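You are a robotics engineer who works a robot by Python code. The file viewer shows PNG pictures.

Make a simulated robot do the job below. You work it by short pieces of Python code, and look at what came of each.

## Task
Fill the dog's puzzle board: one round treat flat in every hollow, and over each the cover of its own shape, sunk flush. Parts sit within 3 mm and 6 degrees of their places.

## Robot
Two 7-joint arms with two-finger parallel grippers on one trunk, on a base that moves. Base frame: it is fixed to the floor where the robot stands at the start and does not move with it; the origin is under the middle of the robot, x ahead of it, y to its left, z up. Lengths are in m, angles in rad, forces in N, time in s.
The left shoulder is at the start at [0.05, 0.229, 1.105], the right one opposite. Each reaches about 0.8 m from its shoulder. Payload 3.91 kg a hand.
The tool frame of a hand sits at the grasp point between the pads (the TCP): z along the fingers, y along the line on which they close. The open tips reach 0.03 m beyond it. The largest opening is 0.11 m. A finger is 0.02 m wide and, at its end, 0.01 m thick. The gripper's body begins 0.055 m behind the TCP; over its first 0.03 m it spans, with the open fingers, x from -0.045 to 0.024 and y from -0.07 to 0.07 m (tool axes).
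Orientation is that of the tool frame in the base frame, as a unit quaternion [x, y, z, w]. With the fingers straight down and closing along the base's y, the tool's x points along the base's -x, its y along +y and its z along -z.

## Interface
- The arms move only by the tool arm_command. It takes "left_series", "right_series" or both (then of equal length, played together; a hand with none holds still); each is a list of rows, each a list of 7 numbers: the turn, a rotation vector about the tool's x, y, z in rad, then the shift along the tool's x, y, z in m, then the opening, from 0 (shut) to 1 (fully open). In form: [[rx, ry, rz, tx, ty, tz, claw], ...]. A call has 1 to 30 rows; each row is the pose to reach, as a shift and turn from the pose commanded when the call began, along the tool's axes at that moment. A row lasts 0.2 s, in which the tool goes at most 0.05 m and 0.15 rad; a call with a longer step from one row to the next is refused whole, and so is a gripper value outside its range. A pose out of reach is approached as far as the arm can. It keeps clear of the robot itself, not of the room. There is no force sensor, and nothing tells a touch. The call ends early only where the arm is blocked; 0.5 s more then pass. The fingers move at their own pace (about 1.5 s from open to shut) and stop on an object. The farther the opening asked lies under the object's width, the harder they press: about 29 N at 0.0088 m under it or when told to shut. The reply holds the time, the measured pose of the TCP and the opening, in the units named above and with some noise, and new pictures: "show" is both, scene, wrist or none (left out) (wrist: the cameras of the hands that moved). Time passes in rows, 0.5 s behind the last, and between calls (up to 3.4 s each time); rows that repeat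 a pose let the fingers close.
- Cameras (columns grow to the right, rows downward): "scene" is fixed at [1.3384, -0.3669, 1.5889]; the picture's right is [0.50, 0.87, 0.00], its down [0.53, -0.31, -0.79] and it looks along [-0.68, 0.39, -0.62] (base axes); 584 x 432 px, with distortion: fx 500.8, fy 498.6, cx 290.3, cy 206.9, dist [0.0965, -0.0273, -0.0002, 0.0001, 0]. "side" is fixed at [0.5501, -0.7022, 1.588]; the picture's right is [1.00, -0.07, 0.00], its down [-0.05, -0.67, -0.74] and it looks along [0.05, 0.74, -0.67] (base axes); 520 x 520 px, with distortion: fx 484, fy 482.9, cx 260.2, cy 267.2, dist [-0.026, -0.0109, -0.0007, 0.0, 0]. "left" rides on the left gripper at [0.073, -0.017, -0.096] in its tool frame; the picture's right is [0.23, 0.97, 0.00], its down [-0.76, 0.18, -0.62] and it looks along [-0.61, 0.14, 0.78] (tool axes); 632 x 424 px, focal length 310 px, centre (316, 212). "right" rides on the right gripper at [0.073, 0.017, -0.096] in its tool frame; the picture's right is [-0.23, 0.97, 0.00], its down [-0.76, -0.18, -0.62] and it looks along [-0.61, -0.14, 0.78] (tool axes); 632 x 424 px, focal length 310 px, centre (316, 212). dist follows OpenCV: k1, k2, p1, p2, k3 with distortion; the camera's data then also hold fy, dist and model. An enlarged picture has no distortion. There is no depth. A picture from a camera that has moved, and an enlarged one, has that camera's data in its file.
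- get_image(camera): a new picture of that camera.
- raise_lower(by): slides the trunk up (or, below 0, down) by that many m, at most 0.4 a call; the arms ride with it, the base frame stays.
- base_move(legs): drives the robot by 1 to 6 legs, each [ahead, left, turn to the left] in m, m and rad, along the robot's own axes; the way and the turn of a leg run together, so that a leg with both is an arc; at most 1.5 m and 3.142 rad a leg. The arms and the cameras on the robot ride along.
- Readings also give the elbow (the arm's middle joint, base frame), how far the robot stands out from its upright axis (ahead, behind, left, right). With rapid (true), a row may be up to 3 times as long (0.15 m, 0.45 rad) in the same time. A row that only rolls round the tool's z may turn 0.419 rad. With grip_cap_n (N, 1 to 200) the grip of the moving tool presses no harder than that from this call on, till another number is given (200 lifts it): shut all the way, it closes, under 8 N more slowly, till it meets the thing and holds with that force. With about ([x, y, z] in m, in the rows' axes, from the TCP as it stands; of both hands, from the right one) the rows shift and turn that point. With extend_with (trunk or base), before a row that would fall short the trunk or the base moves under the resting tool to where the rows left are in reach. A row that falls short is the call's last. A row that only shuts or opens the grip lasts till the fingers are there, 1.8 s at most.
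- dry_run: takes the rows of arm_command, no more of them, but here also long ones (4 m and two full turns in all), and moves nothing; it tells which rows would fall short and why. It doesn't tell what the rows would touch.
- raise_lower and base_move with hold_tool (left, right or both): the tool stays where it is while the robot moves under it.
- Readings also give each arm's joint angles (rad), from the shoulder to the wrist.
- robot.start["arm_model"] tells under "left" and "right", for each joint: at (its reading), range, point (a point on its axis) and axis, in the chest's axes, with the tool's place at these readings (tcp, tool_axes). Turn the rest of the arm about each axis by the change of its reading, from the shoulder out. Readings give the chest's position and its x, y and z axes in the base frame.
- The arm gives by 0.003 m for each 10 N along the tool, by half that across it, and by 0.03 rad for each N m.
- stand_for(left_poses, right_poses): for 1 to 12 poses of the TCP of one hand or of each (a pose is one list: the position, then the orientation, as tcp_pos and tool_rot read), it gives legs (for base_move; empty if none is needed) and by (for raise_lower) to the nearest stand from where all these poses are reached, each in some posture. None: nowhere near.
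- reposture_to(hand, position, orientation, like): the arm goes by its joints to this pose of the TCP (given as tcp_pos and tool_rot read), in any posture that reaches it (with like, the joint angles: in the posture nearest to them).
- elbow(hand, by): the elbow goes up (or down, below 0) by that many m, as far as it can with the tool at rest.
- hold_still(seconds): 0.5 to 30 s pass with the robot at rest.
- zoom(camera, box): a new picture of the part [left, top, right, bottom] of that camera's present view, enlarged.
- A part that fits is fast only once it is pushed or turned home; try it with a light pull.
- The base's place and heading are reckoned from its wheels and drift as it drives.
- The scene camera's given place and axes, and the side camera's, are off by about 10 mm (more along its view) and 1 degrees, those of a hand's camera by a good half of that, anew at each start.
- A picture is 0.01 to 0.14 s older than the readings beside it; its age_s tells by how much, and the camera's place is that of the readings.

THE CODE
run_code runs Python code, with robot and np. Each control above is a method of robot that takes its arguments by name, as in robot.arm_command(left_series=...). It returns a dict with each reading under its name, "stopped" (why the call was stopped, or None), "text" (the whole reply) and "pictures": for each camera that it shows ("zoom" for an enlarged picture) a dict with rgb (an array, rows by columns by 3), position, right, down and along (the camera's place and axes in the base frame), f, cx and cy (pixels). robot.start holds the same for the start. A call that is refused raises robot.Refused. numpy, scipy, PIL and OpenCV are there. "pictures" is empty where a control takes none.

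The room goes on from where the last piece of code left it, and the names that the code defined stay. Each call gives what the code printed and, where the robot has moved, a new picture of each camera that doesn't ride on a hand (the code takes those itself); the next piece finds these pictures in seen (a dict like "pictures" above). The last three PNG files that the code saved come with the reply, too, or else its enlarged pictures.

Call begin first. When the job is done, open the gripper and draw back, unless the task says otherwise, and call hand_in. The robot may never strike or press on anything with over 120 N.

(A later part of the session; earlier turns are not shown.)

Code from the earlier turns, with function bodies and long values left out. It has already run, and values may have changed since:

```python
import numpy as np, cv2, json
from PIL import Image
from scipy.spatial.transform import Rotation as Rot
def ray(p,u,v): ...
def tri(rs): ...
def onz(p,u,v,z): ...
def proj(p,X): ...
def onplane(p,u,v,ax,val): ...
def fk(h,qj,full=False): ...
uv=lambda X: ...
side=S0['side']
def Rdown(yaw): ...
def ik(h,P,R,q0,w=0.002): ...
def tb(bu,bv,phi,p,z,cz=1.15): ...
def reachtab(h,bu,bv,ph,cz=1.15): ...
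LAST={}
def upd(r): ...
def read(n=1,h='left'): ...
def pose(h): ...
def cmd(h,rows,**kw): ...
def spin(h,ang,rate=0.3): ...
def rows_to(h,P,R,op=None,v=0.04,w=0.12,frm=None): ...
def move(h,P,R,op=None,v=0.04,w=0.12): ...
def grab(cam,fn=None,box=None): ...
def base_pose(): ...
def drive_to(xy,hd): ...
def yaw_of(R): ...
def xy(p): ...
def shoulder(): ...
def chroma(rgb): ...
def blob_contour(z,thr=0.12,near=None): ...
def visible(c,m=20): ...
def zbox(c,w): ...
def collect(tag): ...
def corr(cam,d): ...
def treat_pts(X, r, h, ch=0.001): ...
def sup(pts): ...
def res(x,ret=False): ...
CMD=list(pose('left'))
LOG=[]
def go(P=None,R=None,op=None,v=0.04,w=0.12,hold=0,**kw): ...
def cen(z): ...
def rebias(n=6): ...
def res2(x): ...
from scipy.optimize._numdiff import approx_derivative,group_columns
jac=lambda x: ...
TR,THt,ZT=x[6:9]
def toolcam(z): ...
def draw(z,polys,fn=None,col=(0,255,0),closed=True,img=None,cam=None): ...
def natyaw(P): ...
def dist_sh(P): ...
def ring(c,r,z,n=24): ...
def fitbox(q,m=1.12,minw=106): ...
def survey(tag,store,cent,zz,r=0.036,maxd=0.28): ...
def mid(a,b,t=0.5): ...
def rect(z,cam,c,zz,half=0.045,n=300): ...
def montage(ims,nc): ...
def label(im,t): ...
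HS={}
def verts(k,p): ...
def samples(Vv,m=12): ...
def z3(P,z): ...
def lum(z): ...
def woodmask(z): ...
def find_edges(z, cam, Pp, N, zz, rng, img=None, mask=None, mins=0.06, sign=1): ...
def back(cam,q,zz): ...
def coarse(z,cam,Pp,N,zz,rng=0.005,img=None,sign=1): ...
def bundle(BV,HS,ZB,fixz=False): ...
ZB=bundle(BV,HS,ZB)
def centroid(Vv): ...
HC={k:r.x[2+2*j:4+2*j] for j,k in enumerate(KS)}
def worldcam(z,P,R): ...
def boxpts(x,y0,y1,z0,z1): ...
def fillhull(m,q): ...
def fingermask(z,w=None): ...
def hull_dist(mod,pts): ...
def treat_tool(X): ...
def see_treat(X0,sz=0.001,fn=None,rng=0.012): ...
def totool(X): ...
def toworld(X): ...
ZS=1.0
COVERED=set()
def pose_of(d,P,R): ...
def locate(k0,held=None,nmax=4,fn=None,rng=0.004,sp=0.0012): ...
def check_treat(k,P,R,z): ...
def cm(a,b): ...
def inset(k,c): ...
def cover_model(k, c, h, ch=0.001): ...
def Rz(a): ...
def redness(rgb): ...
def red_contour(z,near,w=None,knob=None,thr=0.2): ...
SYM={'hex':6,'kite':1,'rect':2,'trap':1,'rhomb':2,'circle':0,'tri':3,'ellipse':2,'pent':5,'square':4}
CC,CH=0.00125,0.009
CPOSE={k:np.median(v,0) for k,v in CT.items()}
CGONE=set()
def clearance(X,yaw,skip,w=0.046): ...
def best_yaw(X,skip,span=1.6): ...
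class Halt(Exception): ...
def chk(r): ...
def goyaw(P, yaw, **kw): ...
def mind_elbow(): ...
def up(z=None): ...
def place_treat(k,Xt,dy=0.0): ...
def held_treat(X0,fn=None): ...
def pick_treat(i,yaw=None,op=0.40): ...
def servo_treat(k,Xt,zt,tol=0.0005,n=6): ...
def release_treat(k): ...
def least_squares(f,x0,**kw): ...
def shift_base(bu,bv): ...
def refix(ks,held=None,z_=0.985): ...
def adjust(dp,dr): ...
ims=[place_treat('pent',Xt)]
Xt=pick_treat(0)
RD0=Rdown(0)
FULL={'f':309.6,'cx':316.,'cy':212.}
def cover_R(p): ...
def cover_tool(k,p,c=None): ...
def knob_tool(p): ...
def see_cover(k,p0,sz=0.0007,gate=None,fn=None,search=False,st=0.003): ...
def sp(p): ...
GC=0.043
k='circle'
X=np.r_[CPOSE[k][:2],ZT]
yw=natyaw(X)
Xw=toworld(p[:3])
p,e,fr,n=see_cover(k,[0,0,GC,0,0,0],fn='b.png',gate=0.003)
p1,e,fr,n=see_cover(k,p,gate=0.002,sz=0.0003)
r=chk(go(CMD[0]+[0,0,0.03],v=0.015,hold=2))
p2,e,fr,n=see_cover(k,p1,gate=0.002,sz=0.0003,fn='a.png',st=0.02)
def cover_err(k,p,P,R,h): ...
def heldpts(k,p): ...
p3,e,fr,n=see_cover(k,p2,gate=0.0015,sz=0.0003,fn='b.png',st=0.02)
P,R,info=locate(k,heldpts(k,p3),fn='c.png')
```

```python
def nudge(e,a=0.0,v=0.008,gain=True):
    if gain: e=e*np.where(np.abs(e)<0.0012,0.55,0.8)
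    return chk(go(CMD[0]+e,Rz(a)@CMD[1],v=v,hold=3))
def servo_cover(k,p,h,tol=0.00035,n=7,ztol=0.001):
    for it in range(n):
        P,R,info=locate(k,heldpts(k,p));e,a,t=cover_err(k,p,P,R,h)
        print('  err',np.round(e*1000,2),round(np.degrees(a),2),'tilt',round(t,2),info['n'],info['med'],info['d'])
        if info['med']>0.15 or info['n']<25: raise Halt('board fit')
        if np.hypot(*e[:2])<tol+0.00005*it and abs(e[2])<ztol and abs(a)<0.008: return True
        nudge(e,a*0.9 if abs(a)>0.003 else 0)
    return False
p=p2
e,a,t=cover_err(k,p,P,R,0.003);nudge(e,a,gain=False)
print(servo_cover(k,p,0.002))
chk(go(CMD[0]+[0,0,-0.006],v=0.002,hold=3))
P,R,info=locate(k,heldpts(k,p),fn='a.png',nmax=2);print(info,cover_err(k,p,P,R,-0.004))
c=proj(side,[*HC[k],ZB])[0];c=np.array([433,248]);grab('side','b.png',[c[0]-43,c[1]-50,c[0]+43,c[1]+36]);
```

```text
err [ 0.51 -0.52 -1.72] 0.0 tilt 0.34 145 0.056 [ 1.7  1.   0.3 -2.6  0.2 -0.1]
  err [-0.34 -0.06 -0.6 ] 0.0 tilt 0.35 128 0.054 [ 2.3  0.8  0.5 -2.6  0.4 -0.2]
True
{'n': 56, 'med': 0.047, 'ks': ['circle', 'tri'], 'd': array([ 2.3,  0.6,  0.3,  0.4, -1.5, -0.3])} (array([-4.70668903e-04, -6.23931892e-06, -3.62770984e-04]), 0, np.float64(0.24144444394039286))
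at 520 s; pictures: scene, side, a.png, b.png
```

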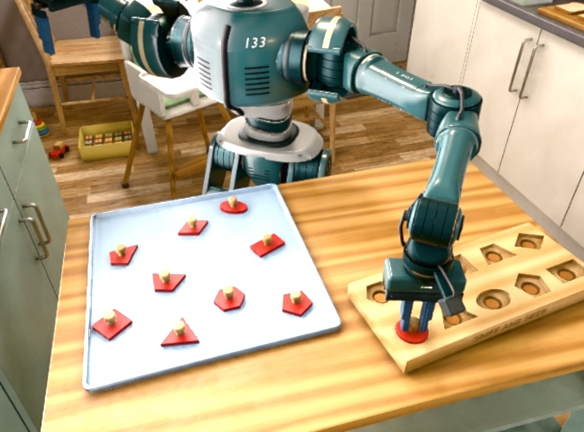

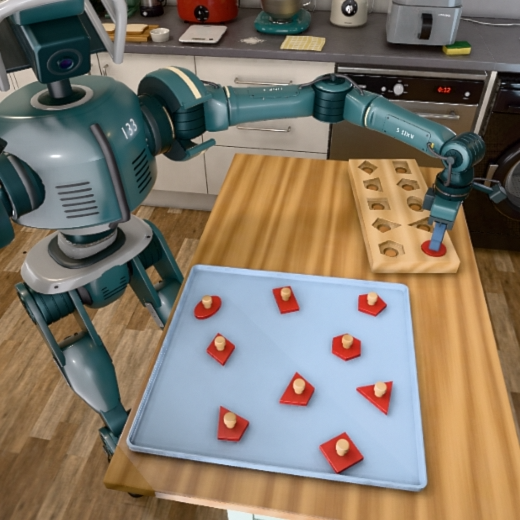

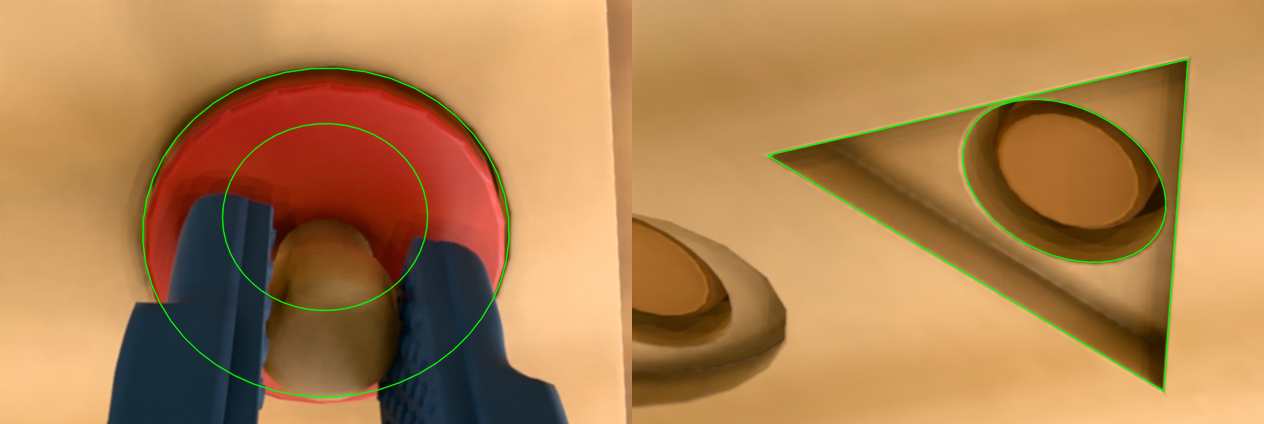

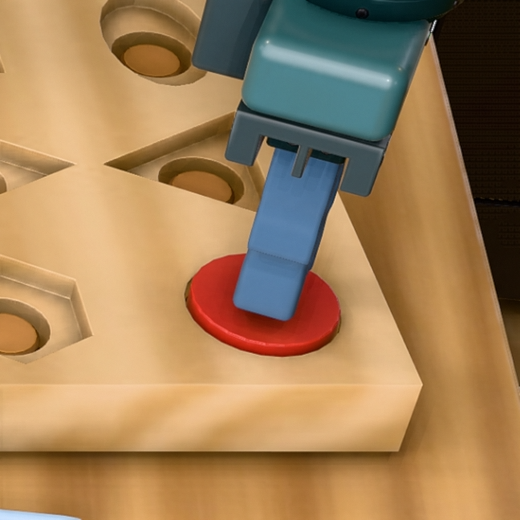

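```python
chk(go(CMD[0]+[0,0,-0.005],v=0.002,hold=3))
P,R,info=locate(k,heldpts(k,p),nmax=3);print(info,cover_err(k,p,P,R,-0.009))
go(op=0.30,hold=3);chk(go(CMD[0]+[0,0,0.03],v=0.015));go(op=0.5,hold=3)
COVERED.add(k);CGONE.add(k)
def woodmask(z):
    if 'wm' not in z:
        a=z['rgb'].astype(np.float32);sm=a.sum(-1)+30
        z['wm']=((a[...,0]-a[...,2])/sm>-0.01).astype(np.uint8)
    return z['wm']
P,R,info=locate(k,None,nmax=3,fn='a.png');print(info)
c=np.array([433,248]);grab('side','b.png',[c[0]-43,c[1]-50,c[0]+43,c[1]+36]);
c=np.array([411,330]);grab('scene','c.png',[c[0]-50,c[1]-40,c[0]+50,c[1]+34]);
```

```text
{'n': 73, 'med': 0.04, 'ks': ['circle', 'tri', 'hex'], 'd': array([ 1.6,  0.7,  1.3,  0.5, -0.7, -0.1])} (array([ 2.99534412e-04, -5.82008492e-05, -1.40805738e-03]), 0, np.float64(0.2848534109966244))
{'n': 155, 'med': 0.052, 'ks': ['circle', 'tri', 'hex'], 'd': array([ 2.3,  0.4,  0.2, -0.3, -1.4, -0.1])}
at 524 s; pictures: scene, side, a.png, b.png, c.png
```

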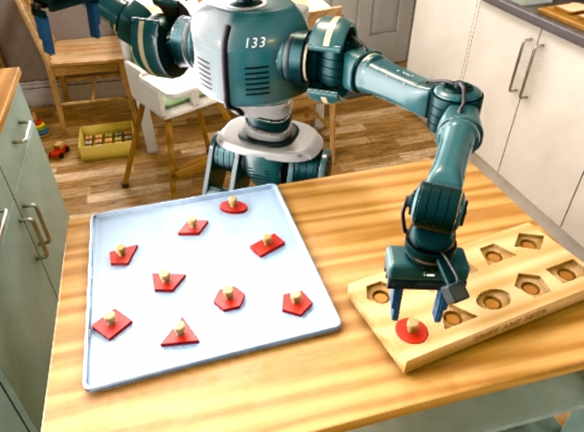

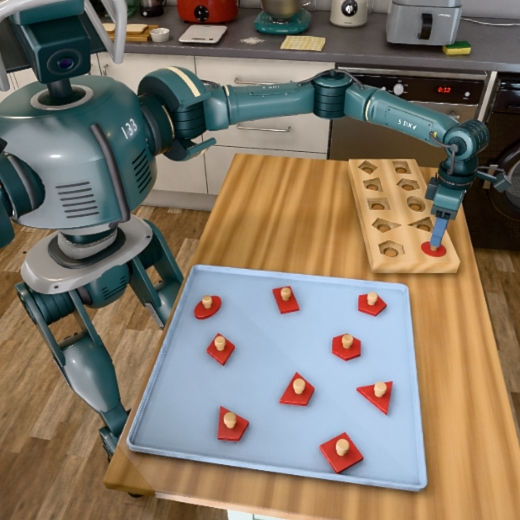

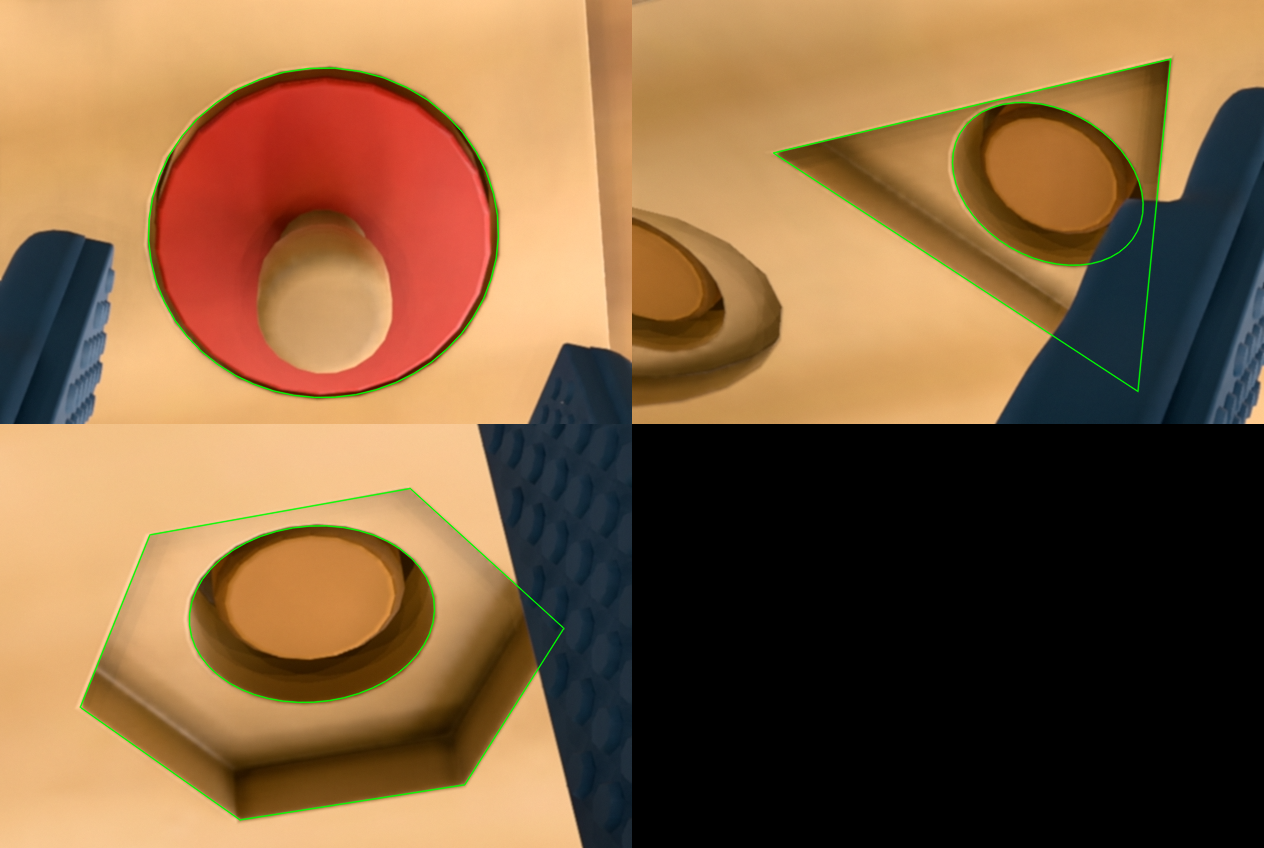

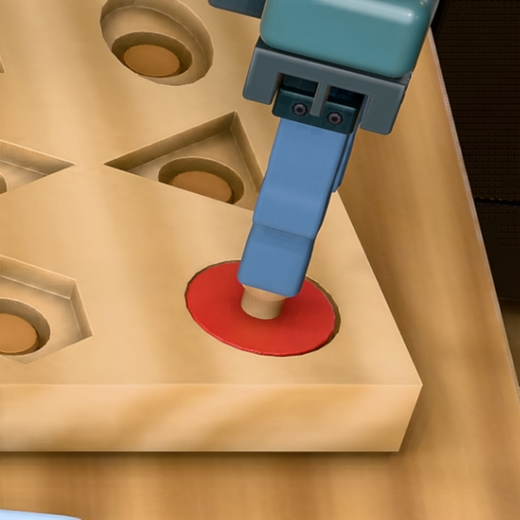

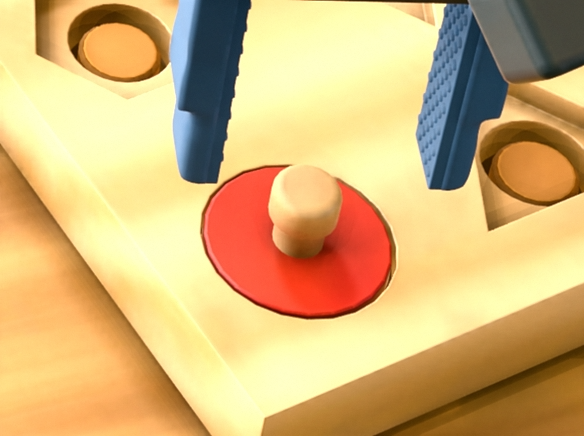

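```python
def plan_yaws(k,thw):
    a=natyaw(CPOSE[k])-0.25;b=natyaw(HC[k])-0.25;s_=2*np.pi/SYM[k]
    d=(thw-(a-b)+s_/2)%s_-s_/2
    return a+d/2,b-d/2
def pick_cover(k,search=False):
    X=np.r_[CPOSE[k][:2],ZT];yw,_=plan_yaws(k,CPOSE[k][2])
    if search: yw=natyaw(X)-0.25
    up();goyaw([*X[:2],ZS],yw,op=0.40);mind_elbow()
    chk(go(X+[0,0,0.075],v=0.025,hold=3))
    p,e,fr,n=see_cover(k,[0,0,0.076,CPOSE[k][2]-yw,0,0],fn='a.png',search=search);print(k,'yaw',round(yw,2),'hover',sp(p),e,fr,n,LAST['left_joint angles'])
    if e>0.2 or fr<0.65: raise Halt('cover fit')
    Xw=toworld(p[:3]);CPOSE[k]=np.r_[Xw[:2],p[3]+yaw_of(CMD[1])]
    if search:
        yw,_=plan_yaws(k,CPOSE[k][2]);goyaw(Xw+[0,0,0.075],yw,hold=3)
        p,e,fr,n=see_cover(k,[0,0,0.075,CPOSE[k][2]-yw,0,0],fn='a.png');print(k,'yaw',round(yw,2),'hover',sp(p),e,fr,n);Xw=toworld(p[:3])
    chk(go(Xw+[0,0,GC+0.012],v=0.02));chk(go(Xw+[0,0,GC],v=0.008,hold=3))
    for it in range(3):
        p,e,fr,n=see_cover(k,[0,0,GC,p[3],0,0],gate=0.003,fn='a.png');print('  low',sp(p),e,fr,n,round((CMD[0][2]-ZT)*1000,1))
        d=CMD[1]@(p[:3]-[0,0,GC])
        if e>0.2 or fr<0.65 or np.abs(d).max()>0.004: raise Halt('cover fit low')
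        if (np.abs(d[:2]).max()<0.0008 and abs(d[2])<0.0012) or it==2: break
        nudge(d)
    r=go(op=0.0,hold=4,grip_cap_n=18)
    r=chk(go(CMD[0]+[0,0,0.025],v=0.012,hold=2))
    p,e,fr,n=see_cover(k,p*[1,0,1,1,0,0],gate=0.0025,sz=0.0003,fn='a.png',st=0.01);print('  held',r['left_width'],sp(p),e,fr,n)
    if not 0.015<r['left_width']<0.021 or e>0.2 or fr<0.6: raise Halt('cover grip')
    CGONE.add(k);return p
def over_cover(k,p):
    b=natyaw(HC[k])-0.25;s_=2*np.pi/SYM[k];yw=b+(-p[3]-b+s_/2)%s_-s_/2
    up();goyaw([*HC[k],ZS],yw);mind_elbow()
    chk(go([*HC[k],ZB+GC+0.012],v=0.02,hold=3))
    P,R,info=locate(k,heldpts(k,p));e,a,t=cover_err(k,p,P,R,0.003);print('  over',round(yw,2),np.round(e*1000,1),round(np.degrees(a),2),info,LAST['left_joint angles'])
    if info['med']>0.15 or info['n']<30: raise Halt('board fit')
    nudge(e,a,gain=False)
    if not servo_cover(k,p,0.0025): raise Halt('servo')
def sink_cover(k,p):
    P,R,info=locate(k,heldpts(k,p));e,a,t=cover_err(k,p,P,R,-0.004);z0=info['d'][2]
    chk(go(CMD[0]+[0,0,e[2]],v=0.002,hold=3))
    P,R,info=locate(k,heldpts(k,p));e,a,t=cover_err(k,p,P,R,-0.004);print('  half',np.round(e*1000,2),round(np.degrees(a),2),info)
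    z=locate.views[0][1];i1=draw(z,[z3(verts(k,HS[k]),ZB)],cam=worldcam(z,P,R))
    q=proj(toolcam(z),cover_tool(k,p))-.5;cv2.polylines(i1,[cv2.convexHull(np.round(q).astype(np.int32))],True,(0,255,255),1)
    Image.fromarray(i1).save('b.png')
    p2,e2,fr,n=see_cover(k,p,gate=0.003,sz=0.0003,st=0.02);print('  in hand',sp(p2),e2,fr,n)
    if e[2]<-0.0016: raise Halt('cover rests on the rim?')
    chk(go(CMD[0]+[0,0,-0.0040+min(e[2],0.001)],v=0.002,hold=3))
    P,R,info=locate(k,heldpts(k,p));e,a,t=cover_err(k,p,P,R,-0.009);print('  down',np.round(e*1000,2),round(np.degrees(a),2),info['d'])
    if e[2]<-0.003: raise Halt('not down')
    go(op=0.30,hold=3);chk(go(CMD[0]+[0,0,0.03],v=0.015));go(op=0.5,hold=3);COVERED.add(k)
    P,R,info=locate(k,None,nmax=3);z=locate.views[0][1]
    c=proj(side,[*(HC[k]-SOFF),0.912])[0];zs=grab('side',None,[c[0]-43,c[1]-50,c[0]+43,c[1]+36])
    return np.hstack([label(z['rgb'].copy(),k),cv2.resize(zs['rgb'],(424,424),interpolation=cv2.INTER_AREA)])
SOFF=HC['circle']-onz(side,433,248,0.912)[:2]
k='rect';p=pick_cover(k);over_cover(k,p);Image.fromarray(sink_cover(k,p)).save('c.png')
```

```text
rect yaw 2.63 hover ([-3.75, 0.21, 76.02], [-135.75, 0.02, -0.01]) 0.057 0.98 377 [1.592, 0.89, -1.639, 2.093, -1.588, 1.515, 1.578]
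  low ([1.3, 0.51, 43.22], [-135.77, 0.0, 0.0]) 0.045 0.95 324 42.0
  low ([0.26, 0.5, 43.25], [-135.78, 0.0, 0.0]) 0.046 0.95 315 41.9
  held 0.0174 ([0.1, -0.17, 43.32], [-136.05, 0.05, -0.0]) 0.059 0.86 355
  over 2.37 [-0.7 -0.4 -7.7] -0.14 {'n': 159, 'med': 0.055, 'ks': ['rect', 'pent', 'rhomb', 'trap'], 'd': array([ 0.5,  0.4, -1. , -1. ,  0.6,  2.4])} [1.459, 1.597, -1.47, 0.944, -1.557, 1.562, -0.534]
  err [ 0.46 -0.36 -0.77] -0.17 tilt 0.04 155 0.057 [ 0.   0.7 -0.8 -0.6  0.   5.3]
  err [-0.44  0.32 -0.49] -0.11 tilt 0.04 145 0.053 [ 0.7  0.3 -0.6 -1.3  0.8  4.2]
  err [-0.41  0.11 -0.51] -0.13 tilt 0.06 145 0.05 [ 0.9  0.3 -0.3 -1.7  0.9  4.6]
  half [-0.31  0.18  0.32] -0.12 {'n': 146, 'med': 0.054, 'ks': ['rect', 'pent', 'rhomb', 'trap'], 'd': array([ 0.8,  0.3, -0.6, -1.7,  0.6,  4.5])}
  in hand ([-0.89, 0.98, 43.27], [-135.8, 0.67, -0.12]) 0.075 0.82 343
  down [-0.46  0.35 -1.58] -0.11 [ 1.   0.1 -0.1 -1.6  0.8  4.2]
at 549 s; pictures: scene, side, a.png, b.png, c.png
```

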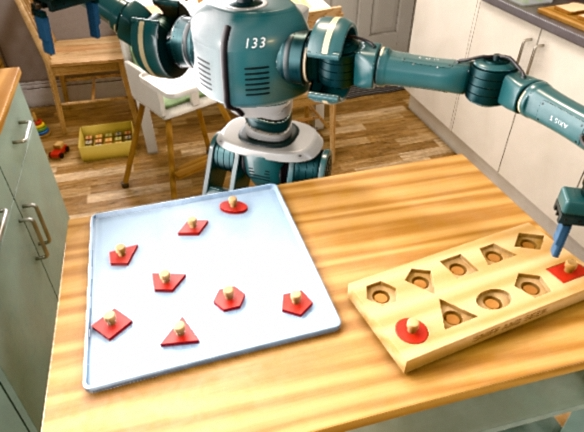

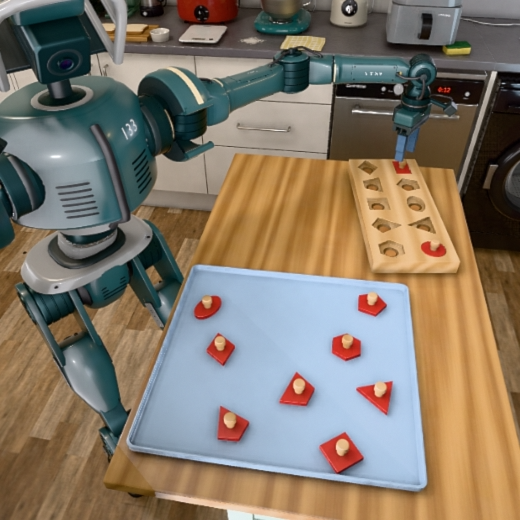

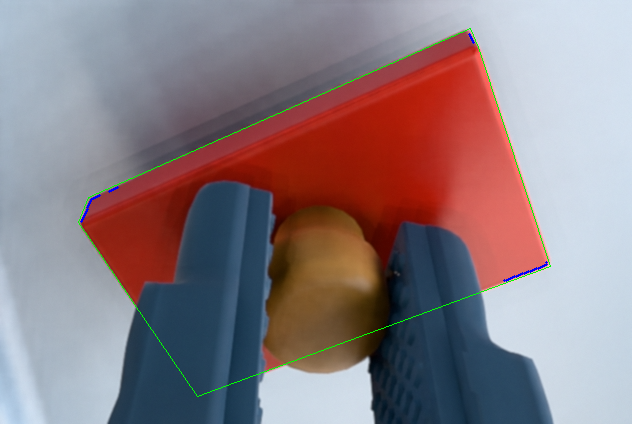

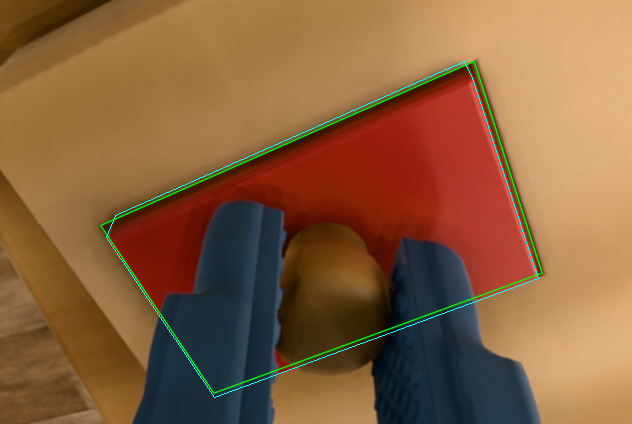

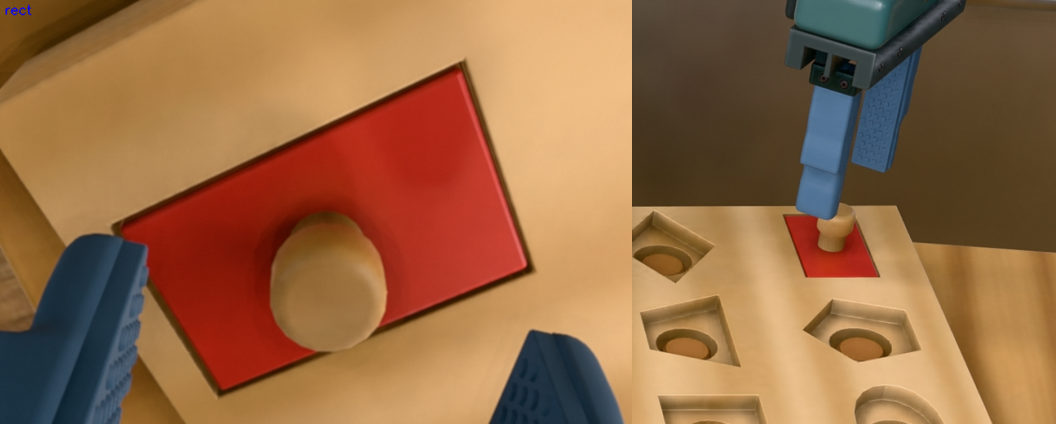

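```python
out=[]
for k in('pent','ellipse'):
    p=pick_cover(k,search=(k=='ellipse'));over_cover(k,p);out.append(sink_cover(k,p));Image.fromarray(np.vstack(out)).save('c.png')
```

```text
elbow [0.7636, 0.2091, 1.2389] None
pent yaw 2.17 hover ([-1.81, 1.49, 75.25], [-97.24, -0.0, -0.02]) 0.051 0.98 419 [1.911, 0.822, -2.103, 1.531, -1.323, 1.304, 0.527]
  low ([0.54, 0.7, 43.93], [-97.1, -0.0, 0.02]) 0.063 0.8 408 42.8
  low ([0.47, 0.75, 43.22], [-97.1, 0.0, -0.0]) 0.056 0.81 425 42.2
  low ([0.46, 0.66, 43.24], [-97.1, 0.01, 0.0]) 0.053 0.8 428 42.1
  held 0.0176 ([0.28, 0.01, 43.4], [-97.13, -0.2, -0.02]) 0.071 0.98 303
  elbow [0.7231, 0.4079, 1.1654] None
  over 2.95 [-0.9  0.5 -8.7] -0.18 {'n': 160, 'med': 0.083, 'ks': ['pent', 'ellipse', 'rect', 'trap'], 'd': array([ 0.4, -0.4,  0.1, -0.8, -3.5,  3.2])} [2.047, 1.531, -2.073, 1.126, -1.543, 1.552, 0.288]
  err [-0.12 -0.38  0.01] 0.34 tilt 0.26 130 0.087 [ 0.5 -0.1 -0.4  0.  -4.  -2.6]
  err [-0.12 -0.4   0.03] -0.19 tilt 0.25 132 0.089 [ 0.6  0.2 -0.4  0.3 -4.   1.2]
  err [-0.13 -0.35  0.03] -0.16 tilt 0.24 130 0.089 [ 0.7  0.3 -0.4  0.3 -3.7  3.7]
  half [-0.22 -0.2  -0.18] -0.15 {'n': 126, 'med': 0.074, 'ks': ['pent', 'ellipse', 'rect', 'trap'], 'd': array([ 0.8,  0.2, -0.3,  0.5, -4. ,  3.5])}
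  in hand ([-0.74, -0.1, 43.36], [-97.21, 0.16, 0.35]) 0.081 0.72 295
  down [-0.07 -0.3  -1.49] -0.16 [ 0.6  0.3  0.2  0.4 -4.1  3.6]
ellipse yaw 1.39 hover ([-5.05, 1.0, 75.83], [63.45, -0.0, -0.0]) 0.089 0.98 256 [1.911, 0.422, -1.909, 2.253, -1.443, 1.229, 0.885]
ellipse yaw 1.78 hover ([-0.5, 0.2, 74.93], [40.82, -0.0, -0.01]) 0.077 0.96 446
  low ([-0.82, -0.38, 43.19], [40.64, -0.01, 0.0]) 0.077 1.0 374 42.2
  low ([-0.04, 0.38, 43.23], [40.67, -0.01, 0.0]) 0.075 0.98 381 42.1
  held 0.0175 ([-0.13, -0.2, 43.24], [41.26, -0.02, -0.02]) 0.085 0.92 346
  over 2.42 [-1.7 -0.7 -9.2] -0.23 {'n': 132, 'med': 0.053, 'ks': ['ellipse', 'pent', 'tri', 'square'], 'd': array([ 1.6,  0.4,  0.4,  0.9, -1.6,  4.1])} [1.96, 1.395, -2.061, 1.189, -1.47, 1.496, -0.058]
  err [-0.19 -0.32 -0.21] 0.25 tilt 0.07 124 0.057 [ 1.8  0.8  0.1  0.4 -1.6 -0.2]
  err [-0.24 -0.14 -0.44] 0.25 tilt 0.07 122 0.057 [ 2.   0.8  0.5  0.5 -1.5 -4.2]
  half [-0.26 -0.03 -0.16] 0.26 {'n': 114, 'med': 0.051, 'ks': ['ellipse', 'pent', 'tri', 'square'], 'd': array([ 2. ,  0.7,  0.6,  0.7, -1.3, -4.4])}
  in hand ([-1.23, 0.46, 43.23], [41.67, 0.26, -0.04]) 0.206 0.64 331
  down [ 0.23 -0.17 -1.36] 0.23 [ 1.5  0.9  1.  -0.5 -1.2 -3.9]
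at 606 s; pictures: scene, side, a.png, b.png, c.png
```

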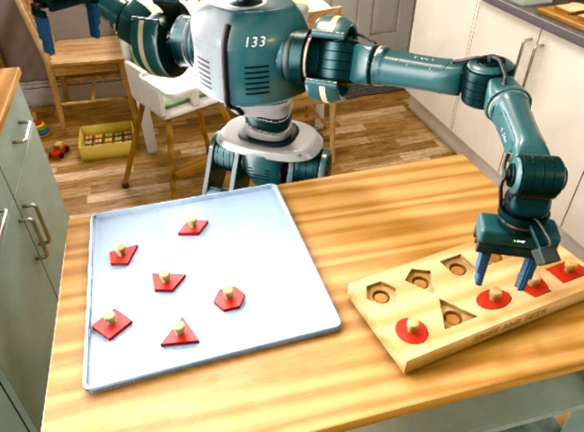

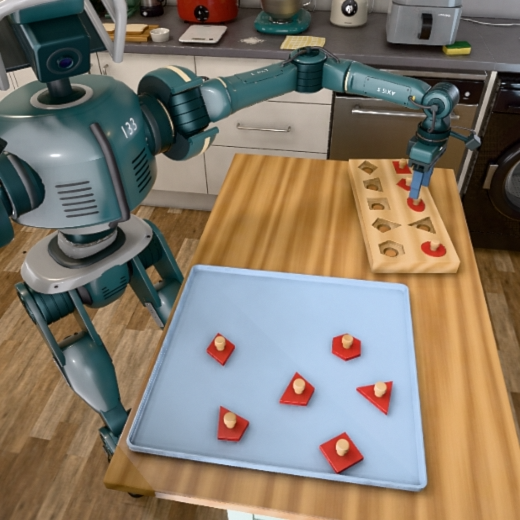

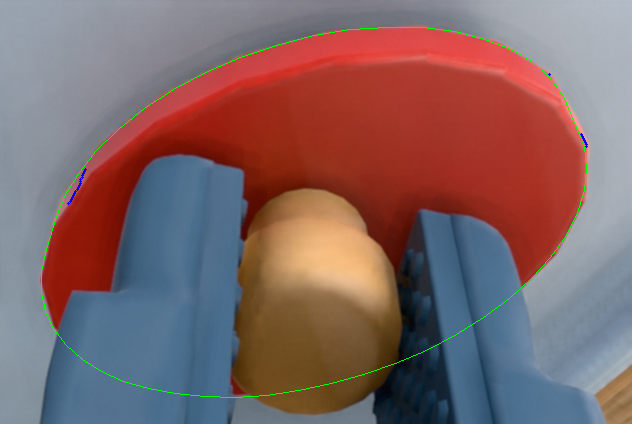

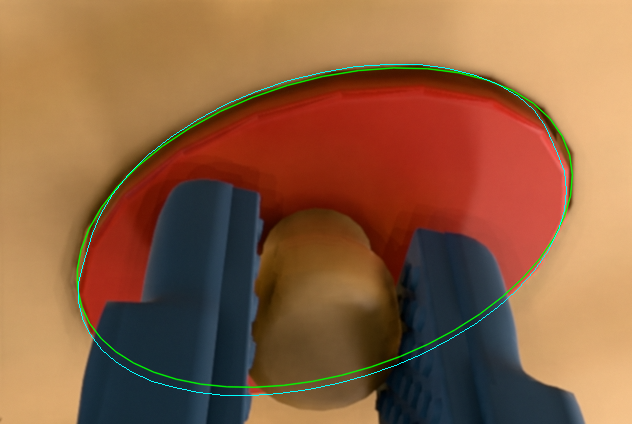

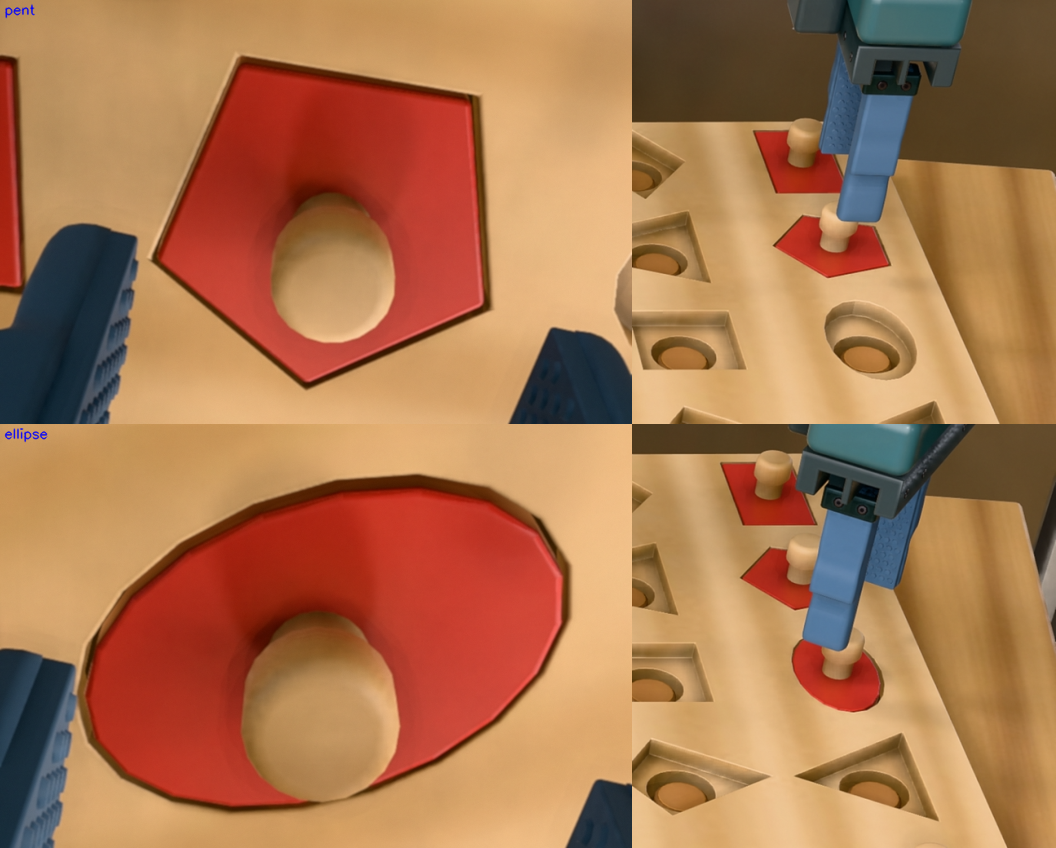

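```python
out=[]
for k in('rhomb','hex'):
    p=pick_cover(k);over_cover(k,p);out.append(sink_cover(k,p));Image.fromarray(np.vstack(out)).save('c.png')
print({k:round(dist_sh(CPOSE[k]),3) for k in CPOSE if k not in CGONE})
```

```text
rhomb yaw 0.84 hover ([2.42, 3.43, 74.89], [-37.31, -0.03, -0.01]) 0.087 0.79 446 [1.841, 0.288, -1.881, 1.843, -1.377, 1.281, 0.075]
  low ([0.76, -0.4, 42.95], [-37.2, -0.02, 0.03]) 0.084 0.99 390 43.1
  low ([0.01, 0.8, 43.0], [-37.22, -0.02, 0.03]) 0.082 0.98 383 43.1
  held 0.0173 ([-0.06, -0.25, 42.94], [-37.5, -0.06, 0.06]) 0.058 1.0 248
  elbow [0.6398, 0.4872, 1.2084] None
  over 3.8 [ 0.1  0.2 -8.3] 0.19 {'n': 97, 'med': 0.038, 'ks': ['rhomb', 'trap', 'rect', 'pent'], 'd': array([ 0.2, -0.4, -0.8,  0.4,  1.5, -3.3])} [1.114, 1.937, -1.333, 1.473, -1.388, 1.4, 1.073]
  err [-0.75 -0.77 -0.47] -0.18 tilt 0.12 81 0.045 [ 0.9  0.5 -0.8 -1.9  1.2 -0.1]
  err [-0.21  0.08 -0.45] -0.2 tilt 0.12 83 0.005 [ 0.8  0.1 -0.6 -1.8  1.3  3.1]
  half [-0.19 -0.26  0.2 ] -0.19 {'n': 83, 'med': 0.036, 'ks': ['rhomb', 'trap', 'rect', 'pent'], 'd': array([ 0.7,  0.4, -0.8, -2.5,  1.2,  2.9])}
  in hand ([-1.9, 0.16, 42.87], [-37.42, -0.3, 0.25]) 0.084 0.91 239
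  down [-0.24 -0.09 -1.76] -0.19 [ 0.8  0.3 -0.  -2.1  0.4  3. ]
  elbow [0.749, 0.1182, 1.2141] None
hex yaw 2.11 hover ([-0.76, 1.88, 76.49], [-69.26, 0.0, 0.03]) 0.058 0.97 411 [1.709, 0.548, -1.827, 1.377, -1.417, 1.408, 0.651]
  low ([0.01, 1.15, 42.75], [-69.26, 0.0, 0.01]) 0.054 0.9 384 41.5
  low ([-0.45, 0.28, 42.85], [-69.23, 0.0, 0.01]) 0.058 0.83 399 41.6
  held 0.0178 ([-0.55, -0.02, 42.79], [-69.43, 0.01, 0.1]) 0.064 0.78 333
  over 2.26 [-1.  -1.5 -8.3] 0.0 {'n': 113, 'med': 0.044, 'ks': ['hex', 'kite', 'square'], 'd': array([ 1.3,  1.3, -0.9, -5. , -0.6, -0.1])} [1.815, 1.227, -1.887, 1.576, -1.487, 1.482, 0.333]
  err [-0.73 -0.56 -0.77] 0.11 tilt 0.22 64 0.052 [ 2.   1.7 -0.6 -2.1 -0.8 -2. ]
  err [-0.71 -0.45 -0.85] 0.1 tilt 0.18 64 0.057 [ 2.4  1.9 -0.1 -1.2 -0.8 -1.8]
  err [-0.18  0.51  0.17] 0.1 tilt 0.21 53 0.058 [ 2.3  1.2 -0.6 -1.9 -0.7 -1.9]
  err [ 0.65 -0.13  0.18] 0.1 tilt 0.22 71 0.048 [ 1.6  1.6 -0.7 -2.2 -0.6 -1.9]
  err [-0.08 -0.23 -0.11] 0.1 tilt 0.21 54 0.055 [ 1.9  1.7 -0.6 -1.9 -0.7 -1.8]
  half [-0.03 -0.5  -0.11] 0.12 {'n': 52, 'med': 0.055, 'ks': ['hex', 'kite'], 'd': array([ 1.9,  2. , -0.4, -1.6, -0.6, -2.1])}
  in hand ([-1.32, 1.47, 42.83], [-67.07, 0.12, -0.07]) 0.279 0.53 258
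  down [ 0.05 -0.55 -1.2 ] 0.12 [ 1.8  2.  -0.2 -1.5 -0.6 -2.2]
{'trap': np.float64(0.532), 'tri': np.float64(0.603), 'square': np.float64(0.653), 'kite': np.float64(0.557)}
at 664 s; pictures: scene, side, a.png, b.png, c.png
```

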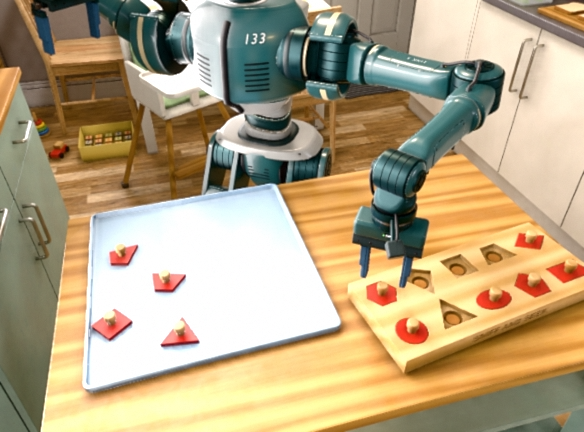

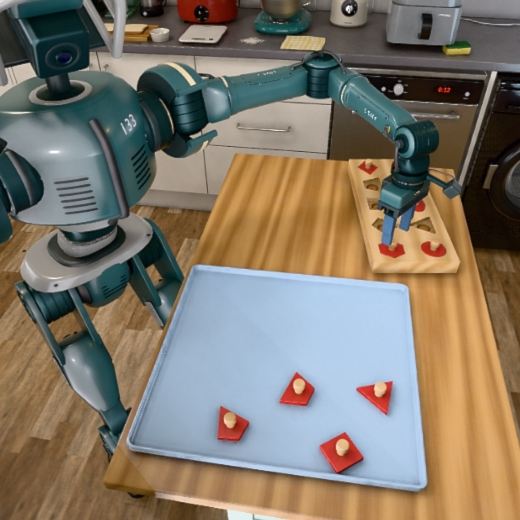

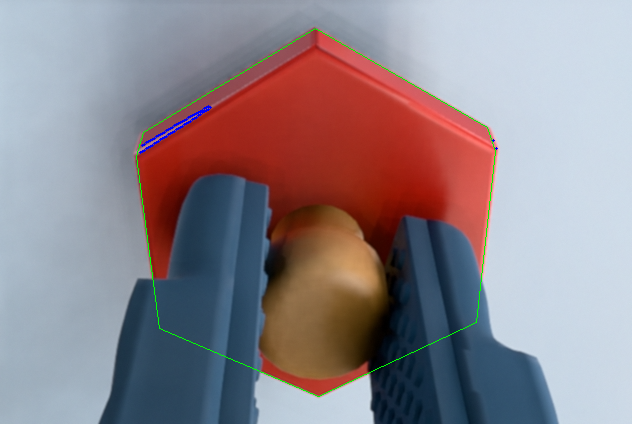

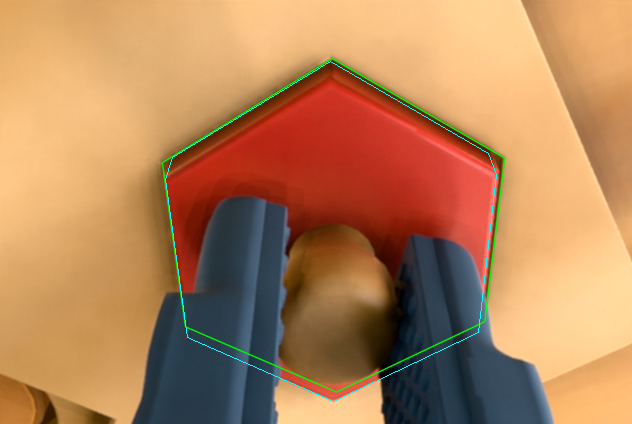

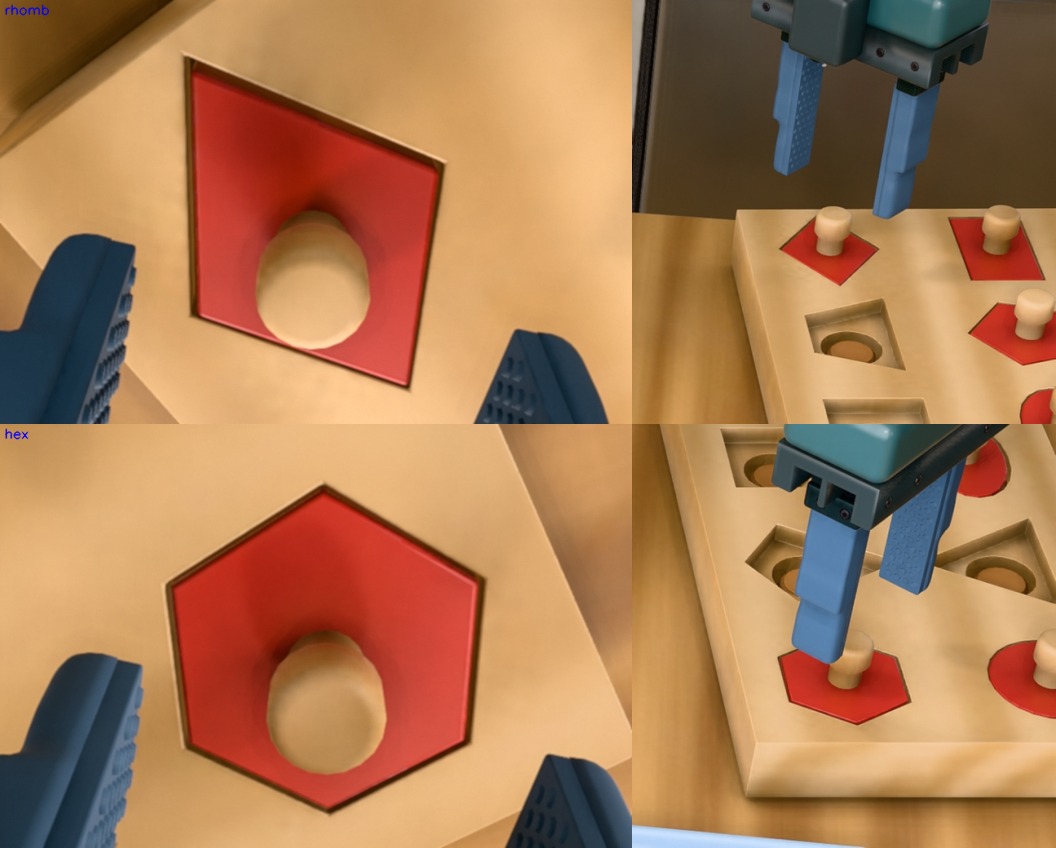

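```python
up(1.03);m_=xy([0.76,0.22]);goyaw([*m_,1.03],natyaw(m_));mind_elbow()
r=shift_base(0.215,0.06)
A_,B_=refix(['kite','tri','trap'],None,z_=0.995)
print(np.round((B_-A_).mean(0)*1000,1))
grab('left','a.png');
```

```text
base [0.21690268 0.0579372 ] -0.885 reading - cmd [ 1.3  6.9 -0.3] [-2.5 -1.3  2.4] 0.0554
kite {'n': 206, 'med': 0.053, 'ks': ['kite', 'square', 'hex', 'circle'], 'd': array([ 1.2,  4.7,  0.2, -4.7, -0.8,  1.7])} [ 1.5  5.9 -0.5 -2.  -0.   3.4]
tri {'n': 207, 'med': 0.058, 'ks': ['tri', 'ellipse', 'circle', 'kite'], 'd': array([ 1.2,  6.8,  0.1,  0.1, -1.8, -0.5])} [1.8 8.4 0.5 2.  0.  1.2]
trap {'n': 162, 'med': 0.05, 'ks': ['trap', 'rhomb', 'square', 'ellipse'], 'd': array([ 0.1,  6.2, -0.4, -4.8, -3.1,  4.1])} [ 0.3  7.3 -0.1 -3.6 -2.7  5.4]
[ 0.8  5.9 -0. ]
at 676 s; pictures: scene, side, a.png
```

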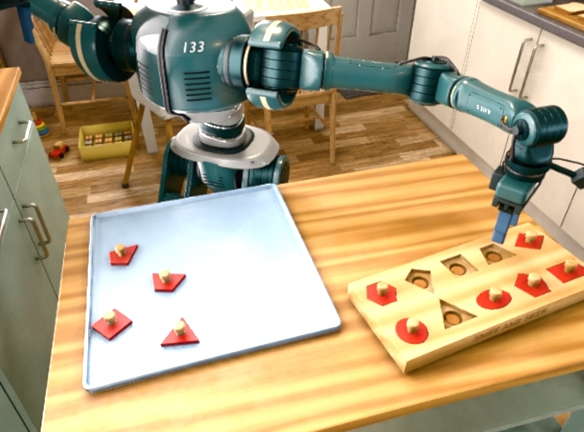

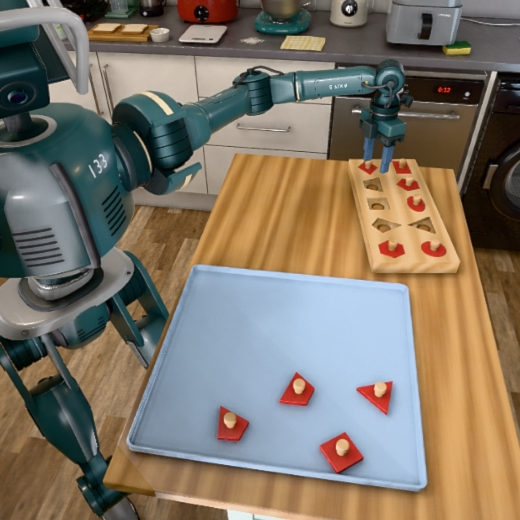

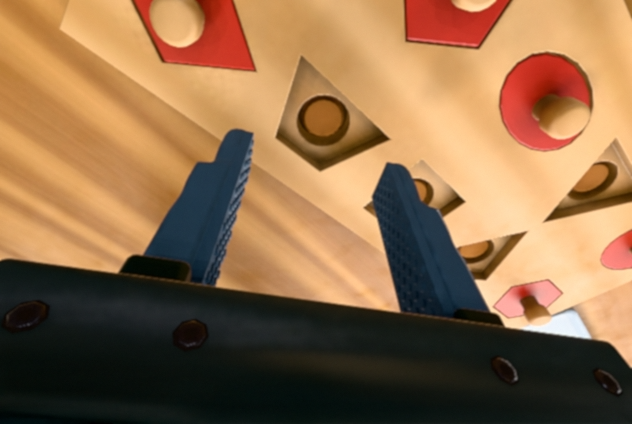

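```python
adjust([0.8,5.9,0],[-3,-1.8,1.5])
k='trap';p=pick_cover(k)
z=see_cover.z;im=see_cover.im.copy();q=proj(toolcam(z),knob_tool(p))-.5;cv2.polylines(im,[cv2.convexHull(np.round(q).astype(np.int32))],True,(0,255,255),1);Image.fromarray(im).save('a.png')
```

```text
trap yaw 0.73 hover ([2.86, 0.84, 75.1], [110.64, 0.0, 0.0]) 0.073 0.96 439 [1.66, 0.646, -1.731, 1.721, -1.513, 1.454, -0.463]
  low ([0.29, 0.99, 43.06], [110.67, 0.01, 0.02]) 0.054 0.99 395 42.9
  low ([0.03, 0.04, 43.12], [110.66, 0.01, 0.02]) 0.052 0.99 403 42.9
  held 0.0177 ([-0.09, -0.06, 43.11], [110.55, -0.05, 0.02]) 0.049 0.98 256
at 689 s; pictures: scene, side, a.png
```

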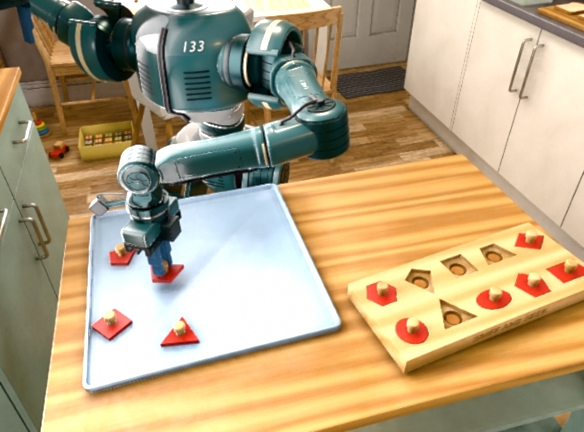

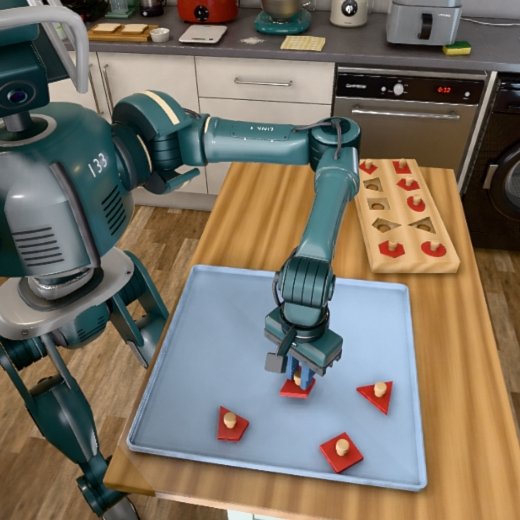

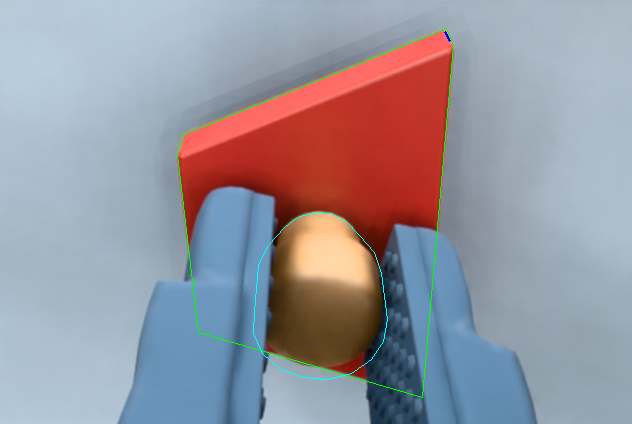

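```python
out=[]
over_cover(k,p);out.append(sink_cover(k,p));Image.fromarray(np.vstack(out)).save('c.png')
k='square';p=pick_cover(k);over_cover(k,p);out.append(sink_cover(k,p));Image.fromarray(np.vstack(out)).save('c.png')
```

```text
elbow [0.6163, 0.3503, 1.2157] None
  over 4.35 [-0.1  0.6 -9.3] -0.17 {'n': 110, 'med': 0.057, 'ks': ['trap', 'square', 'pent', 'ellipse'], 'd': array([ 0.1, -0.6,  0.4,  2.4, -2.5,  3. ])} [0.962, 1.913, -1.251, 1.272, -1.306, 1.382, 1.461]
  err [-0.39 -0.58 -0.6 ] -0.05 tilt 0.08 90 0.062 [ 0.6  0.   0.5  0.9 -0.1  3.9]
  err [ 0.04  0.68 -0.06] -0.18 tilt 0.23 103 0.078 [ 0.2 -1.   0.3  2.1 -2.4  6.2]
  err [-0.38 -0.59 -0.41] 0.41 tilt 0.11 91 0.08 [ 0.7 -0.   0.7  1.1 -0.7 -1.2]
  err [0.02 0.71 0.07] -0.18 tilt 0.23 103 0.074 [ 0.4 -1.1  0.5  2.2 -2.5  2.7]
  err [-0.38 -0.68 -0.32] -0.08 tilt 0.11 91 0.072 [ 0.9 -0.   0.8  1.1 -0.6  3.8]
  err [0.01 0.74 0.3 ] -0.19 tilt 0.23 99 0.065 [ 0.7 -1.1  0.4  2.  -2.5  5.7]
  err [-0.38 -0.65 -0.17] 0.4 tilt 0.11 91 0.073 [ 1.1 -0.1  0.7  1.3 -0.5 -1.7]
Traceback (most recent call last):
  File "code53", line 3, in <module>
    over_cover(k,p);out.append(sink_cover(k,p));Image.fromarray(np.vstack(out)).save('c.png')
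    ~~~~~~~~~~^^^^^
  File "code48", line 36, in over_cover
    if not servo_cover(k,p,0.0025): raise Halt('servo')
                                    ^^^^^^^^^^^^^^^^^^^
Halt: servo
at 707 s; pictures: scene, side, 1384_zoom.png, 1385_zoom.png, 1386_zoom.png
```

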